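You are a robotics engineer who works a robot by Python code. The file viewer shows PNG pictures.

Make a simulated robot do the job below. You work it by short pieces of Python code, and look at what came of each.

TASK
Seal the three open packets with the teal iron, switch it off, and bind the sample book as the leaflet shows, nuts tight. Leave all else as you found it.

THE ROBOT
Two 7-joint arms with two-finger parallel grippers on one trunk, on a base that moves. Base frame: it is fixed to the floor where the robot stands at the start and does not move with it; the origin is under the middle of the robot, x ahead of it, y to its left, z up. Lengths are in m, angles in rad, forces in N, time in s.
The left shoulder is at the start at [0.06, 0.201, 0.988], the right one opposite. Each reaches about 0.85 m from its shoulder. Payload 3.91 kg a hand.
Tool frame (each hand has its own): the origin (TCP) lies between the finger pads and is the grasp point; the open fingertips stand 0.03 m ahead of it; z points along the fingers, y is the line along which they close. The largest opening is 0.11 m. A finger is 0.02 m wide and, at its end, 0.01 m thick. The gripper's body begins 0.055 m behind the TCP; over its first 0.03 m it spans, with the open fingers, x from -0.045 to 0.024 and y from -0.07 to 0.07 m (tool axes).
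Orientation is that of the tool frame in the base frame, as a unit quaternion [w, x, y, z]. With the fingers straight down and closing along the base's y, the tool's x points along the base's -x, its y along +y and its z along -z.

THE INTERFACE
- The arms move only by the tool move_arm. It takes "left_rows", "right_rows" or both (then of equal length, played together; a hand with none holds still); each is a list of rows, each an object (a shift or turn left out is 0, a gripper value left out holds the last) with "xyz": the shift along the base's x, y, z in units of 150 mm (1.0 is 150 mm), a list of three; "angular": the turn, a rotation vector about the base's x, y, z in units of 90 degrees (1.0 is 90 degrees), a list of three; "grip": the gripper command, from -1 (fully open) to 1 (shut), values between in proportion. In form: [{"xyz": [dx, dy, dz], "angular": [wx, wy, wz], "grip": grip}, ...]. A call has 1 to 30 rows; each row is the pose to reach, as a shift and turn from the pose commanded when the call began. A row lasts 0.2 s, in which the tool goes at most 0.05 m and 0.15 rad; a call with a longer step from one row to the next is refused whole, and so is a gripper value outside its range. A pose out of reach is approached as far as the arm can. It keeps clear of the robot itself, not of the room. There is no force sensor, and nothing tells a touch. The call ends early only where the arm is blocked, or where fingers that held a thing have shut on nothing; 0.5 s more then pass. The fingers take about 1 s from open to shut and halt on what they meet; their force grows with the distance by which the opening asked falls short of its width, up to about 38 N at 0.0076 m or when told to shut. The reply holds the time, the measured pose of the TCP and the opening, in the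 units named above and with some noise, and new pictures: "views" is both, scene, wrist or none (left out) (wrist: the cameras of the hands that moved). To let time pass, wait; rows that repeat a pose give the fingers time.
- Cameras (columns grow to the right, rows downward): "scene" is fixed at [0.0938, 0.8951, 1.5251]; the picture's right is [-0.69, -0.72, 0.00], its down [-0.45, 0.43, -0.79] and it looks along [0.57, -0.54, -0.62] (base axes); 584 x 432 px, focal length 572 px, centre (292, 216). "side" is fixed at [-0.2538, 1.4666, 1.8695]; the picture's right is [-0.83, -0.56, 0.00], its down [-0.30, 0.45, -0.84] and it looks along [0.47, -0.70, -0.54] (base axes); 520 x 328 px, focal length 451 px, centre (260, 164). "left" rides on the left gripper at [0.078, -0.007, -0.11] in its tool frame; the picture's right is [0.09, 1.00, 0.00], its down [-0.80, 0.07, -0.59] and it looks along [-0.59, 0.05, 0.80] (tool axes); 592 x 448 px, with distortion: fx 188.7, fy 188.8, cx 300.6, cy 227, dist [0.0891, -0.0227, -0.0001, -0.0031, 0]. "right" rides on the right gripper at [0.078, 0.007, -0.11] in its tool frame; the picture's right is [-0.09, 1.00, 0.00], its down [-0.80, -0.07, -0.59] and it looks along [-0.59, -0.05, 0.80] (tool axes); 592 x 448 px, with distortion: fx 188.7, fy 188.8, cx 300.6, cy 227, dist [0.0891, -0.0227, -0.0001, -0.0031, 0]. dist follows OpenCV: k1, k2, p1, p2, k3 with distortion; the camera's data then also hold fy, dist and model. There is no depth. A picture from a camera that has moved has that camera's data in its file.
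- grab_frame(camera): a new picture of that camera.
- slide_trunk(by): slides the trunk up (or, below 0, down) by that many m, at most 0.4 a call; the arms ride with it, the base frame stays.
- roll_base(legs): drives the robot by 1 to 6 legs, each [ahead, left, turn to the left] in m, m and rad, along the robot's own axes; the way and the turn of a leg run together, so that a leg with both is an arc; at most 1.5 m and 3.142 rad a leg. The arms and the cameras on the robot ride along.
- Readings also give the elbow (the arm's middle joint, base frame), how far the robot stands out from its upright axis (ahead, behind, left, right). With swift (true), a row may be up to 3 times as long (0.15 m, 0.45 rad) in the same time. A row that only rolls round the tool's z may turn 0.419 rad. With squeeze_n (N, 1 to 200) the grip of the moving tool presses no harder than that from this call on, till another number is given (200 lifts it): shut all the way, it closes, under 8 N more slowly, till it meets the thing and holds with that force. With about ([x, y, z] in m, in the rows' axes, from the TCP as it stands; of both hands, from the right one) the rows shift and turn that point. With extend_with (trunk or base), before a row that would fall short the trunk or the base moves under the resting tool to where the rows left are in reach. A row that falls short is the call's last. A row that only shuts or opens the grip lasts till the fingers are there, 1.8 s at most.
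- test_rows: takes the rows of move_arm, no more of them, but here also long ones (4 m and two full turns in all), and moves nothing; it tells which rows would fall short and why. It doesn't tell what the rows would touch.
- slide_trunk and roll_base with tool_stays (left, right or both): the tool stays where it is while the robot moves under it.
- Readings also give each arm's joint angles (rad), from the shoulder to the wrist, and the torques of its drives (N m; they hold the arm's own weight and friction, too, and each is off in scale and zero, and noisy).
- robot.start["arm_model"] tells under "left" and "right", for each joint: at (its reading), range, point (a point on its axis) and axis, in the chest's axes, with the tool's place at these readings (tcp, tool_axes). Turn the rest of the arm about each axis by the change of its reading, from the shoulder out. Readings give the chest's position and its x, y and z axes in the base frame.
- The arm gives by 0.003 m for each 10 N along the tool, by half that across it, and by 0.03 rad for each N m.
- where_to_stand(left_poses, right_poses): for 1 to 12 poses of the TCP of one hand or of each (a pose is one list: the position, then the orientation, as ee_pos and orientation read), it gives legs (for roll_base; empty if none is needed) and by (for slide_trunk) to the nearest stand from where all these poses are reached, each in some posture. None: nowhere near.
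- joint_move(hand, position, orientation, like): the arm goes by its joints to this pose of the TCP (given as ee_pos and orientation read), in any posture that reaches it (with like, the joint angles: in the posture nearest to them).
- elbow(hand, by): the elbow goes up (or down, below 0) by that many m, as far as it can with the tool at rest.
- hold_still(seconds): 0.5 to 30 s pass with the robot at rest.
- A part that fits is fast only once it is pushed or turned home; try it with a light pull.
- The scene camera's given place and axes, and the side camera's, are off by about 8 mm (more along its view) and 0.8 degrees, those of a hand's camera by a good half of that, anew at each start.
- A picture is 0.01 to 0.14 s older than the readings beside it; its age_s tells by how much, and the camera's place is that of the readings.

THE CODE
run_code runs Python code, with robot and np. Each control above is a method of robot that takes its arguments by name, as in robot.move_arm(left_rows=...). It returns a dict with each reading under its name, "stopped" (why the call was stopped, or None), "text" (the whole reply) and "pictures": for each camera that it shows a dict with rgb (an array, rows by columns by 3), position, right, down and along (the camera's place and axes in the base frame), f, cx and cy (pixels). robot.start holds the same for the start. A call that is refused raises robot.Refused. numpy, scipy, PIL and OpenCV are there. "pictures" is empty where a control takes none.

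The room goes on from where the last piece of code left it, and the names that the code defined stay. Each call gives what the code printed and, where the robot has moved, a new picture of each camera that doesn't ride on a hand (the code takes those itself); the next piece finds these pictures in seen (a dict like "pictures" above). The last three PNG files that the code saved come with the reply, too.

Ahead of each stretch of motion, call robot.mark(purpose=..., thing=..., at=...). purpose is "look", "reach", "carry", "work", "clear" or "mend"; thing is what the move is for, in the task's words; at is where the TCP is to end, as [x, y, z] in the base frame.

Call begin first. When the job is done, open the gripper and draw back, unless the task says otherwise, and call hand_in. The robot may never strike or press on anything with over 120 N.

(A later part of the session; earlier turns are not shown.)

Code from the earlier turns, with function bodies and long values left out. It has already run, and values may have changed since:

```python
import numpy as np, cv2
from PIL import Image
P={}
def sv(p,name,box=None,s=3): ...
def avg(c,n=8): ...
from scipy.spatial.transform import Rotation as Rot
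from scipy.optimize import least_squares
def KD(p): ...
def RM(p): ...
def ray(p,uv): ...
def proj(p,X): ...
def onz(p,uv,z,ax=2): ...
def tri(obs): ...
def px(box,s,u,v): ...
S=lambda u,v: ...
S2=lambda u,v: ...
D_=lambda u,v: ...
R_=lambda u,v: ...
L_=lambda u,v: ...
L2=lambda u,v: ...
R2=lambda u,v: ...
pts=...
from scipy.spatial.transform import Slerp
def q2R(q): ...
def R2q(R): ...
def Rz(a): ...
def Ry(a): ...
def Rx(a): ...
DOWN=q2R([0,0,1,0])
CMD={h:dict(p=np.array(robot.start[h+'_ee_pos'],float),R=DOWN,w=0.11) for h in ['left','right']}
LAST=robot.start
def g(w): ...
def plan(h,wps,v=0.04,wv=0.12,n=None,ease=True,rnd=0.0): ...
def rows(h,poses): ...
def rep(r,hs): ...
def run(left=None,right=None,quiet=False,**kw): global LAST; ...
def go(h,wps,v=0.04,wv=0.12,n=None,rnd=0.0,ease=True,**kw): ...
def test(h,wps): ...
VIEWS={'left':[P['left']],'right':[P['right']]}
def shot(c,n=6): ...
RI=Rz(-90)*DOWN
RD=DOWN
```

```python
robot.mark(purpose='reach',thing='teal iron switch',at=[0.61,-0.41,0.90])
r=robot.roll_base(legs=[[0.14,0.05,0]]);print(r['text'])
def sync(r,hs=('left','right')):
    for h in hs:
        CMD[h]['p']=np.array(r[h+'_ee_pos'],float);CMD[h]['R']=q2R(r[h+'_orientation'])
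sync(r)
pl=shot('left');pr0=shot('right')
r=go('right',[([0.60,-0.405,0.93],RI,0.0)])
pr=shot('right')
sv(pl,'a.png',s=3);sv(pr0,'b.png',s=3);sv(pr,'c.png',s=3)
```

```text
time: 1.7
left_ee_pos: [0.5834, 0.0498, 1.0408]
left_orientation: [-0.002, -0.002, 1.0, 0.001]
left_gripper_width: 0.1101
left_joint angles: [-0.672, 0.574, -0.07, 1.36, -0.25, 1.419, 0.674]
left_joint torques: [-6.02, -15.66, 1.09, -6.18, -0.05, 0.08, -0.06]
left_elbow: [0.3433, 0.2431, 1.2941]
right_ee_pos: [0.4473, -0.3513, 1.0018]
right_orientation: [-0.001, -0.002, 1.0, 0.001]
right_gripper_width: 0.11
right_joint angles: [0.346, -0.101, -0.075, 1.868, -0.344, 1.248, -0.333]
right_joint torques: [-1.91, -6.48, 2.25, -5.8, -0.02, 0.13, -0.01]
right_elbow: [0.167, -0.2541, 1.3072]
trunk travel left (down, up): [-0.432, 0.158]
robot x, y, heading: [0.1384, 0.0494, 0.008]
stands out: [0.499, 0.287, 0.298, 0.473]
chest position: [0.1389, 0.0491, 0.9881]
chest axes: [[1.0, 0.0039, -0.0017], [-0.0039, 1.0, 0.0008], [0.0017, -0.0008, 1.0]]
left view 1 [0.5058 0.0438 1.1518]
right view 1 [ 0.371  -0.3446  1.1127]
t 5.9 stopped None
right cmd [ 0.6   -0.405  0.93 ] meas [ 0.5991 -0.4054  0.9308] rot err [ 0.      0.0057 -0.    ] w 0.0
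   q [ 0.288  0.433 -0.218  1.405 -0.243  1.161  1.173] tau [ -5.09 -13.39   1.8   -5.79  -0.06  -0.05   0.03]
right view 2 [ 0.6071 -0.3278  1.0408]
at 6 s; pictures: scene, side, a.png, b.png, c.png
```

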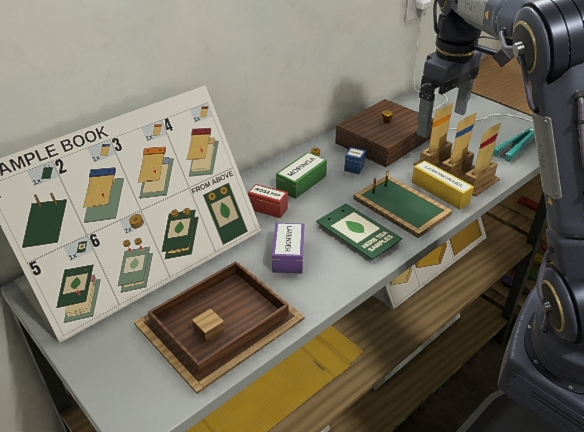

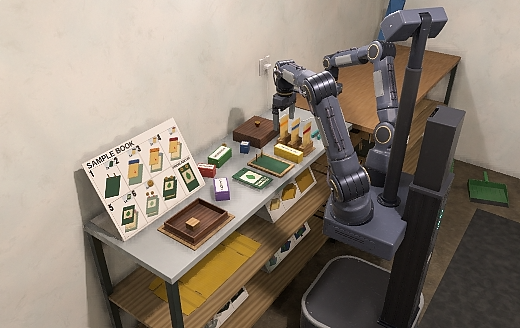

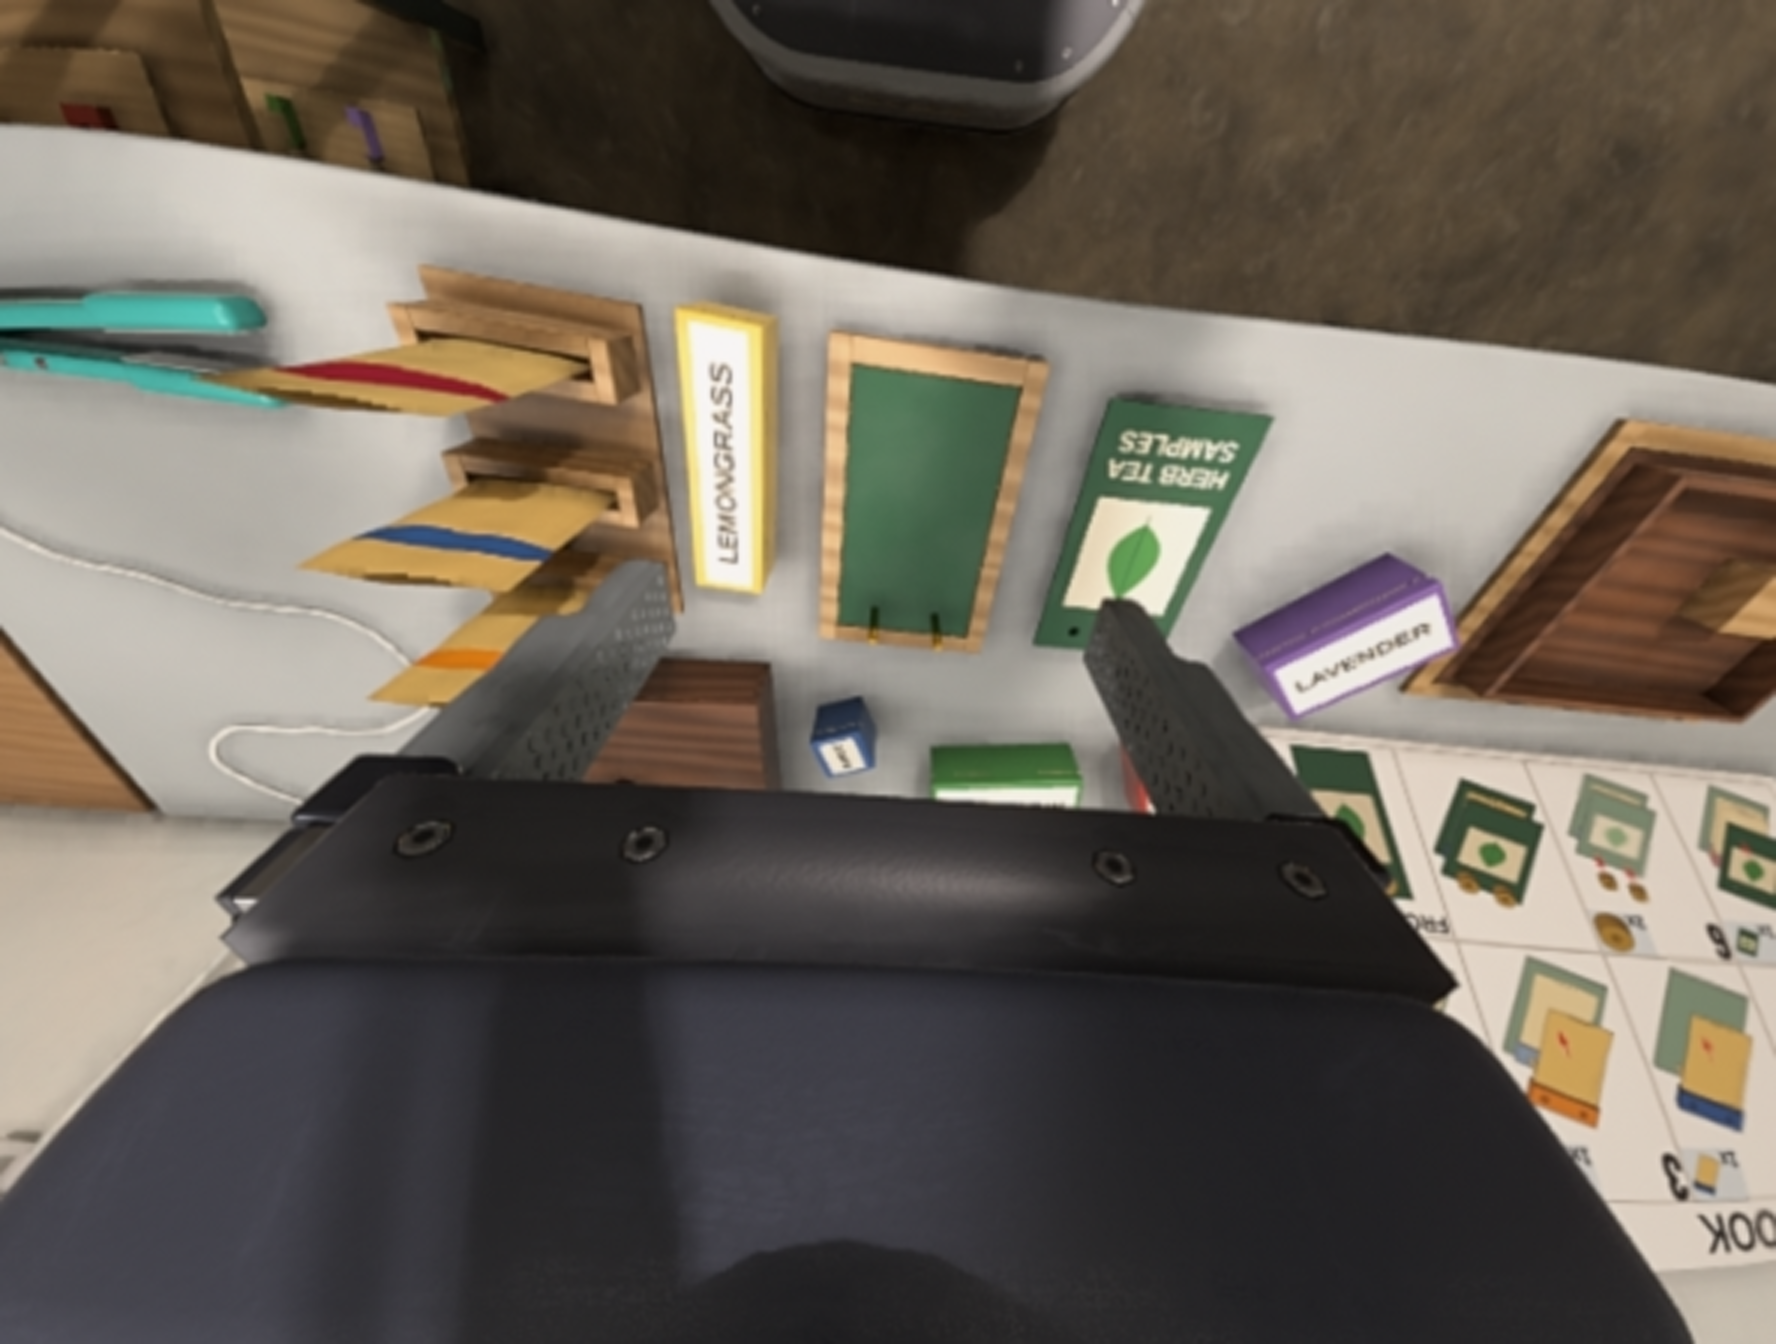

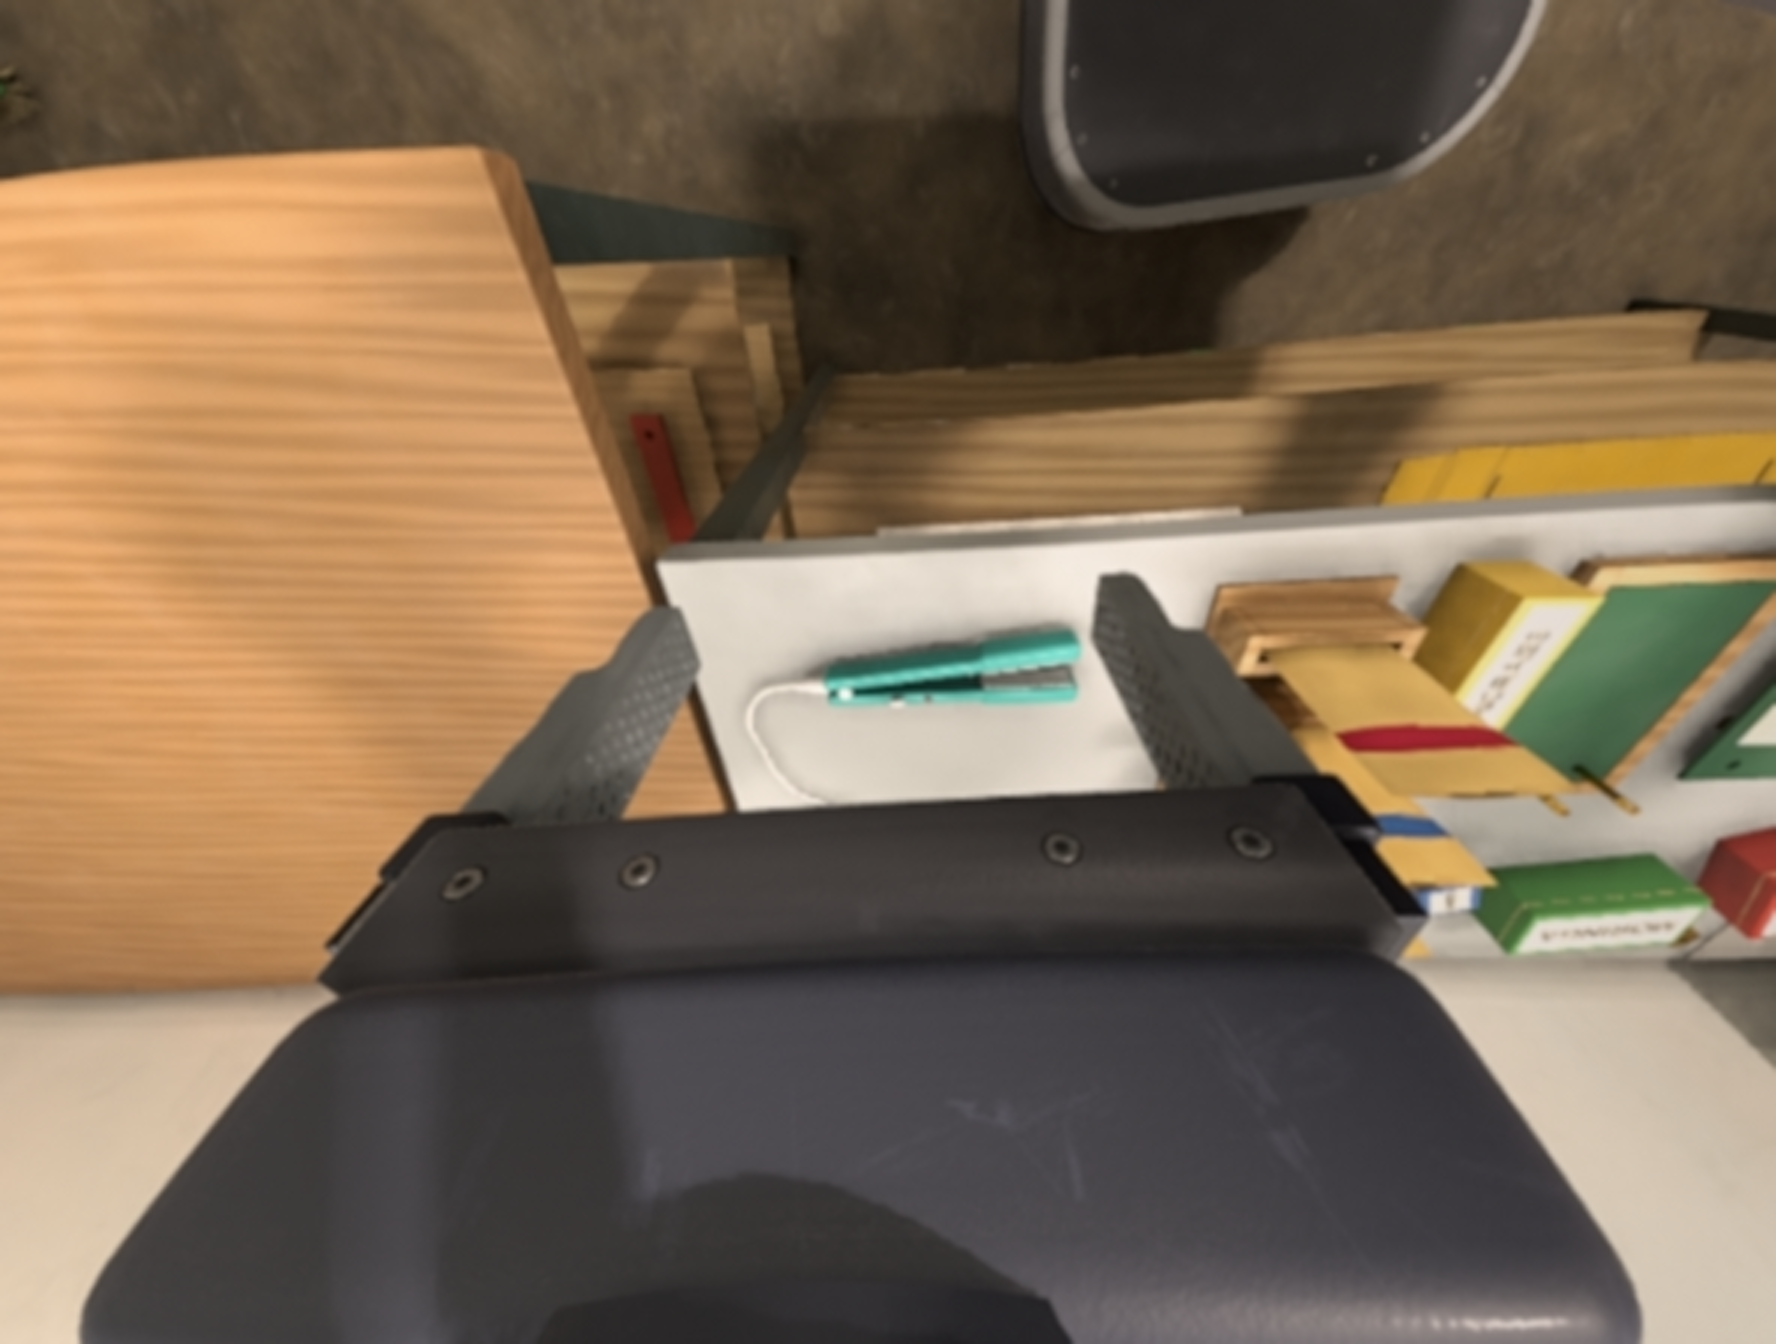

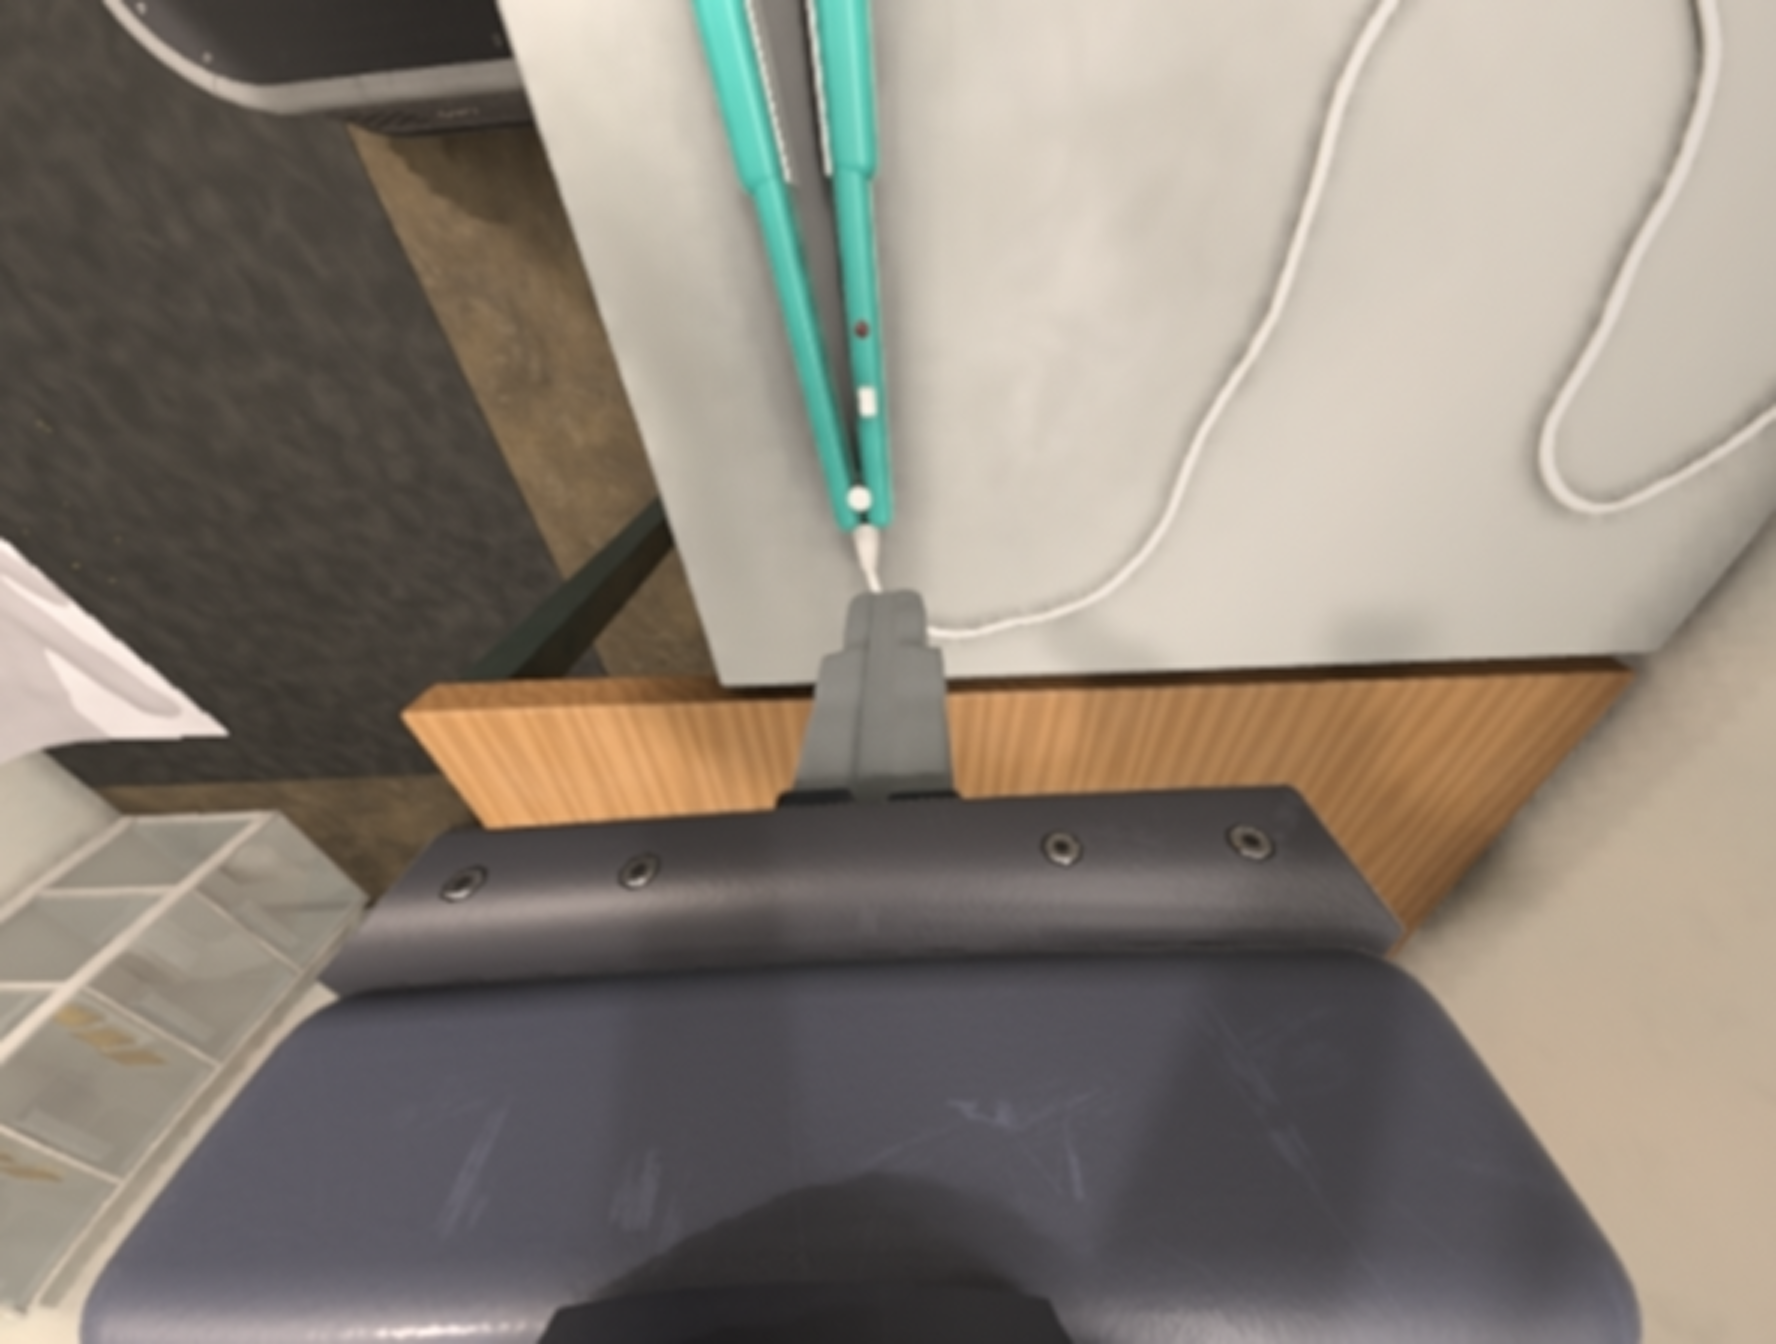

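```python
def svg(p,name,box,s,step=10,marks=None):
    im=np.asarray(p['rgb'])[box[1]:box[3],box[0]:box[2]]
    im=cv2.resize(im,None,fx=s,fy=s,interpolation=cv2.INTER_CUBIC).copy()
    if marks is not None:
        for m in marks:
            cv2.drawMarker(im,(int(round((m[0]-box[0]+.5)*s-.5)),int(round((m[1]-box[1]+.5)*s-.5))),(255,0,255),cv2.MARKER_CROSS,12,1)
    if name: Image.fromarray(im).save(name)
    return im
svg(pr,'a.png',(230,40,330,210),9)
svg(pr0,'b.png',(260,190,380,250),14)
svg(pl,'c.png',(0,70,240,250),7)
```

```text
at 6 s; pictures: a.png, b.png, c.png
```

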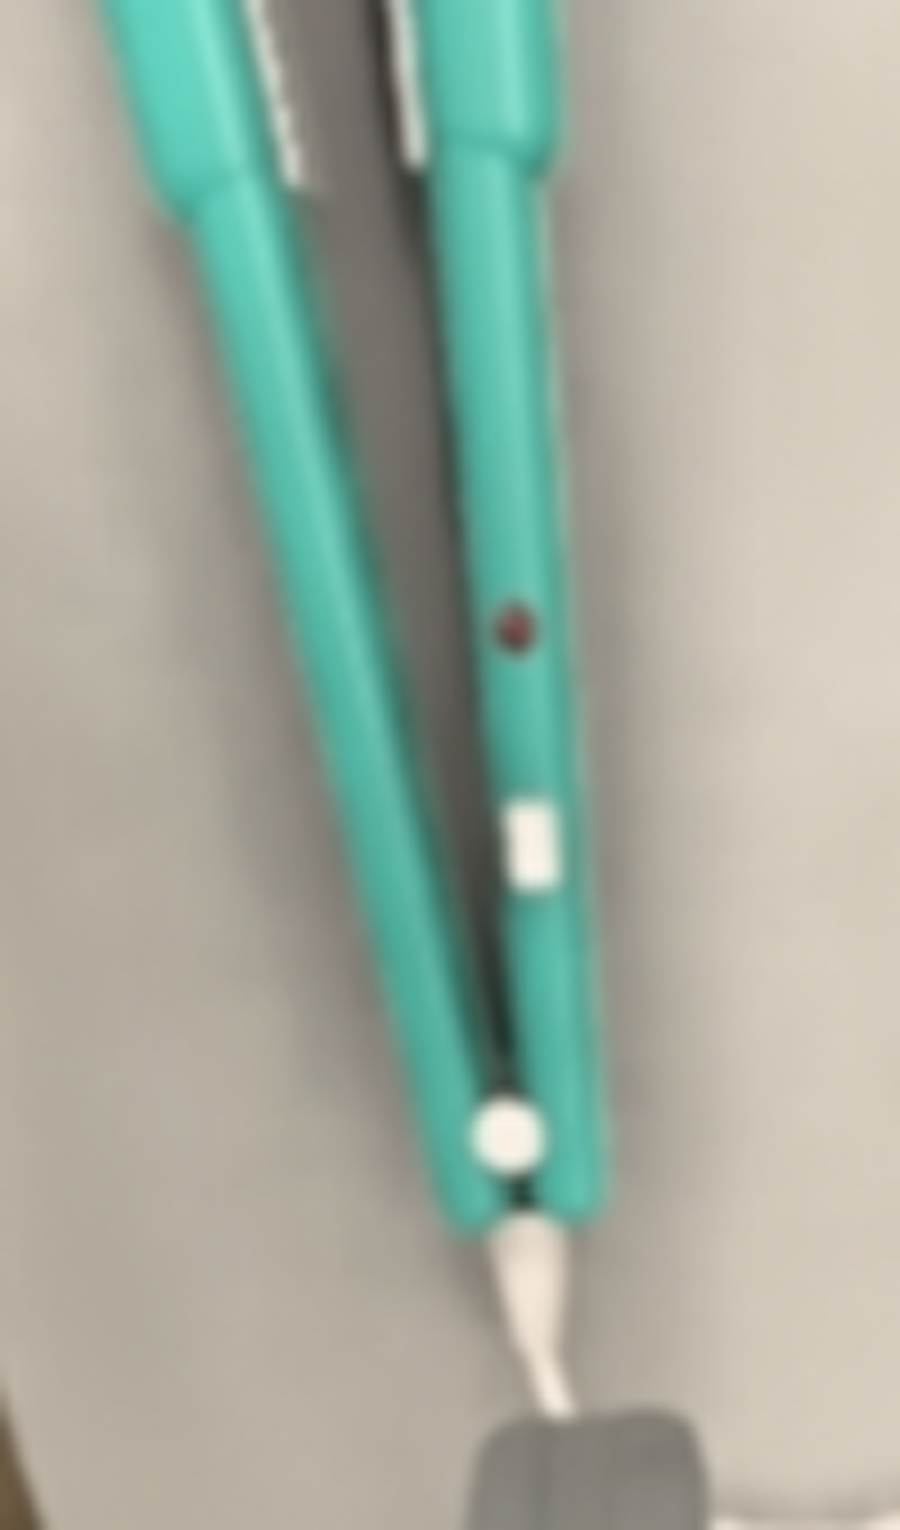

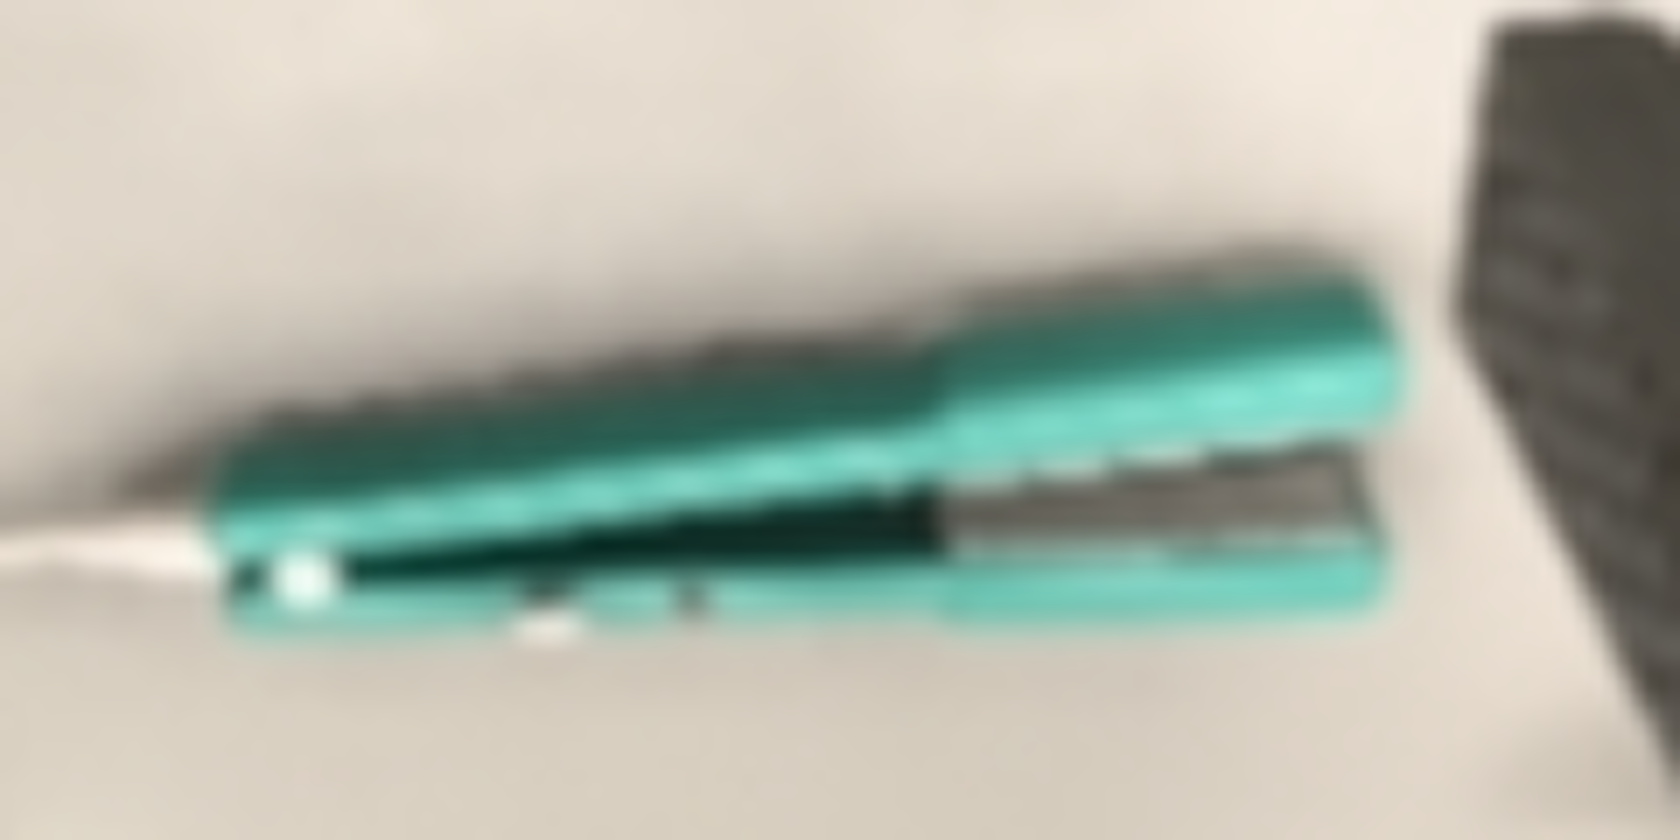

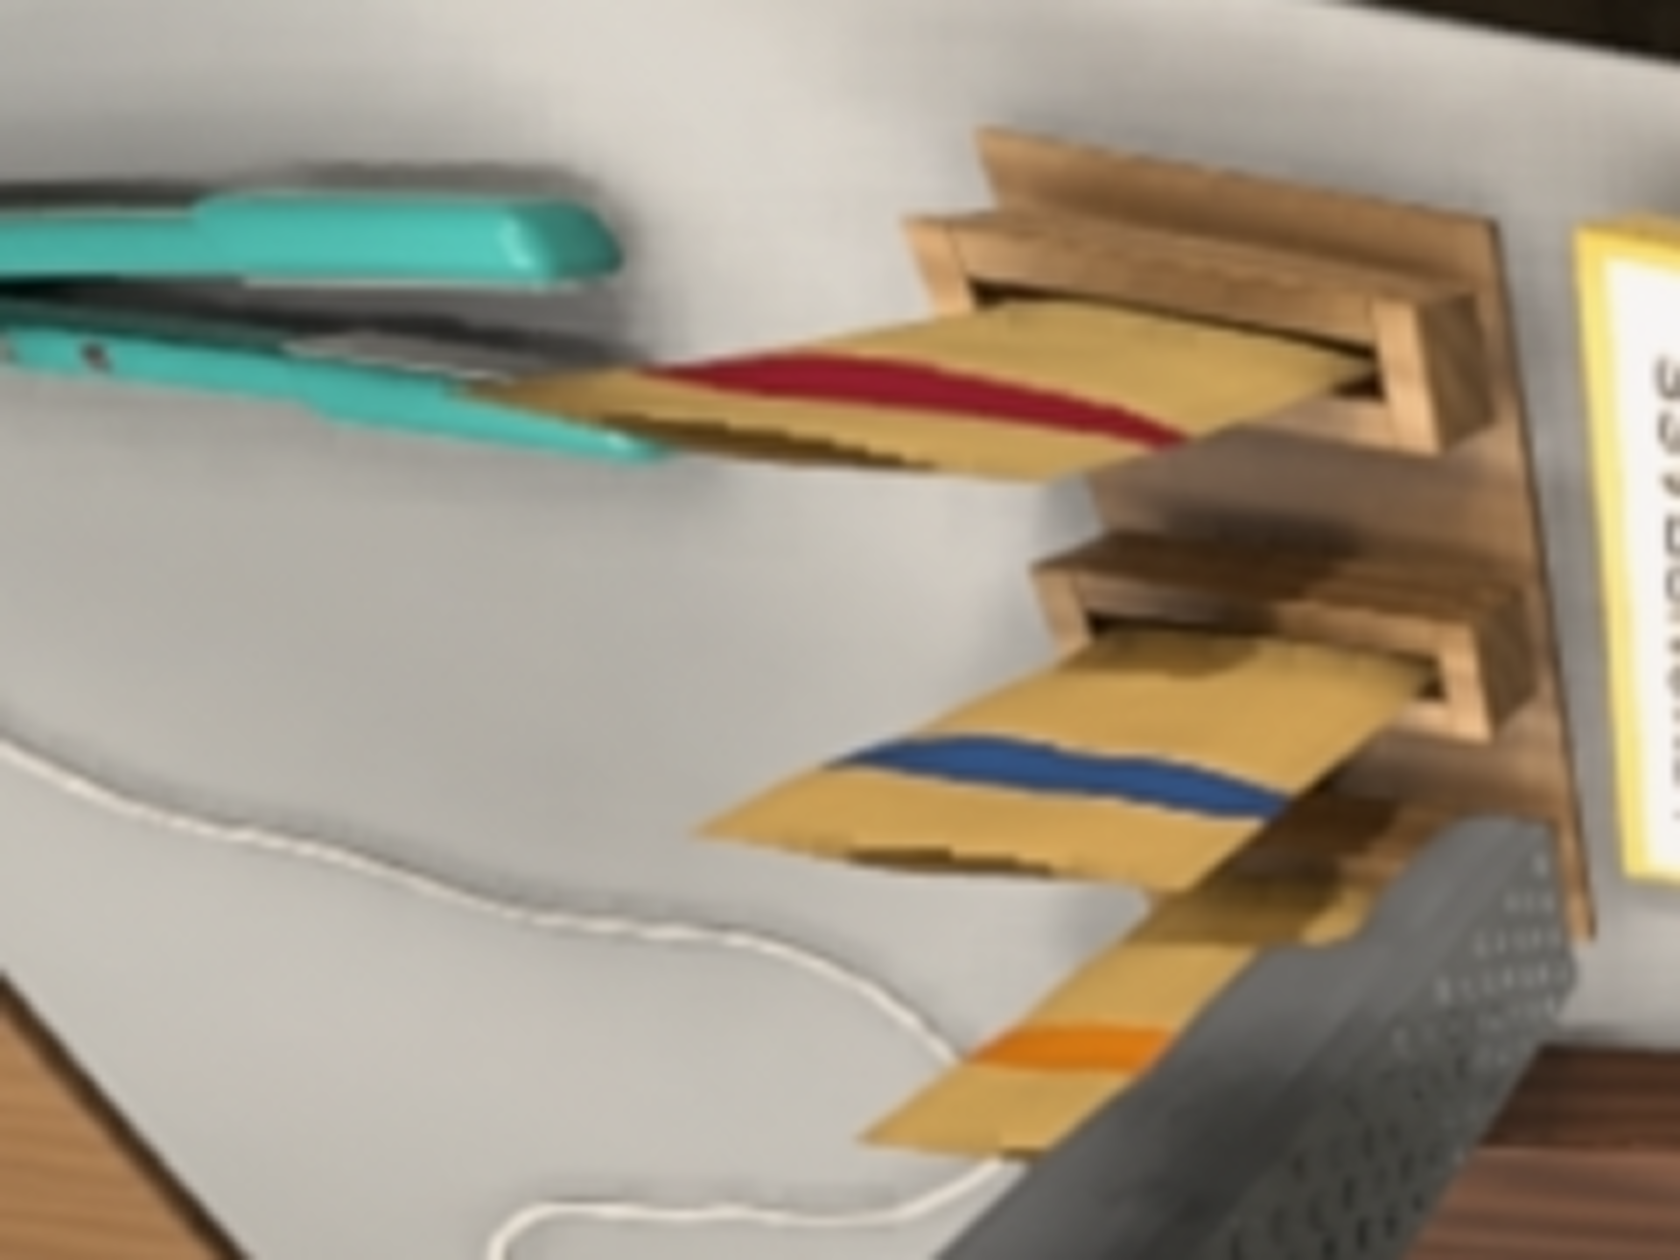

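```python
svg(pl,'a.png',(215,90,445,275),8)
svg(pr0,'b.png',(390,180,592,330),9)
svg(P['left'],'c.png',(245,180,435,280),9)
```

```text
at 6 s; pictures: a.png, b.png, c.png
```

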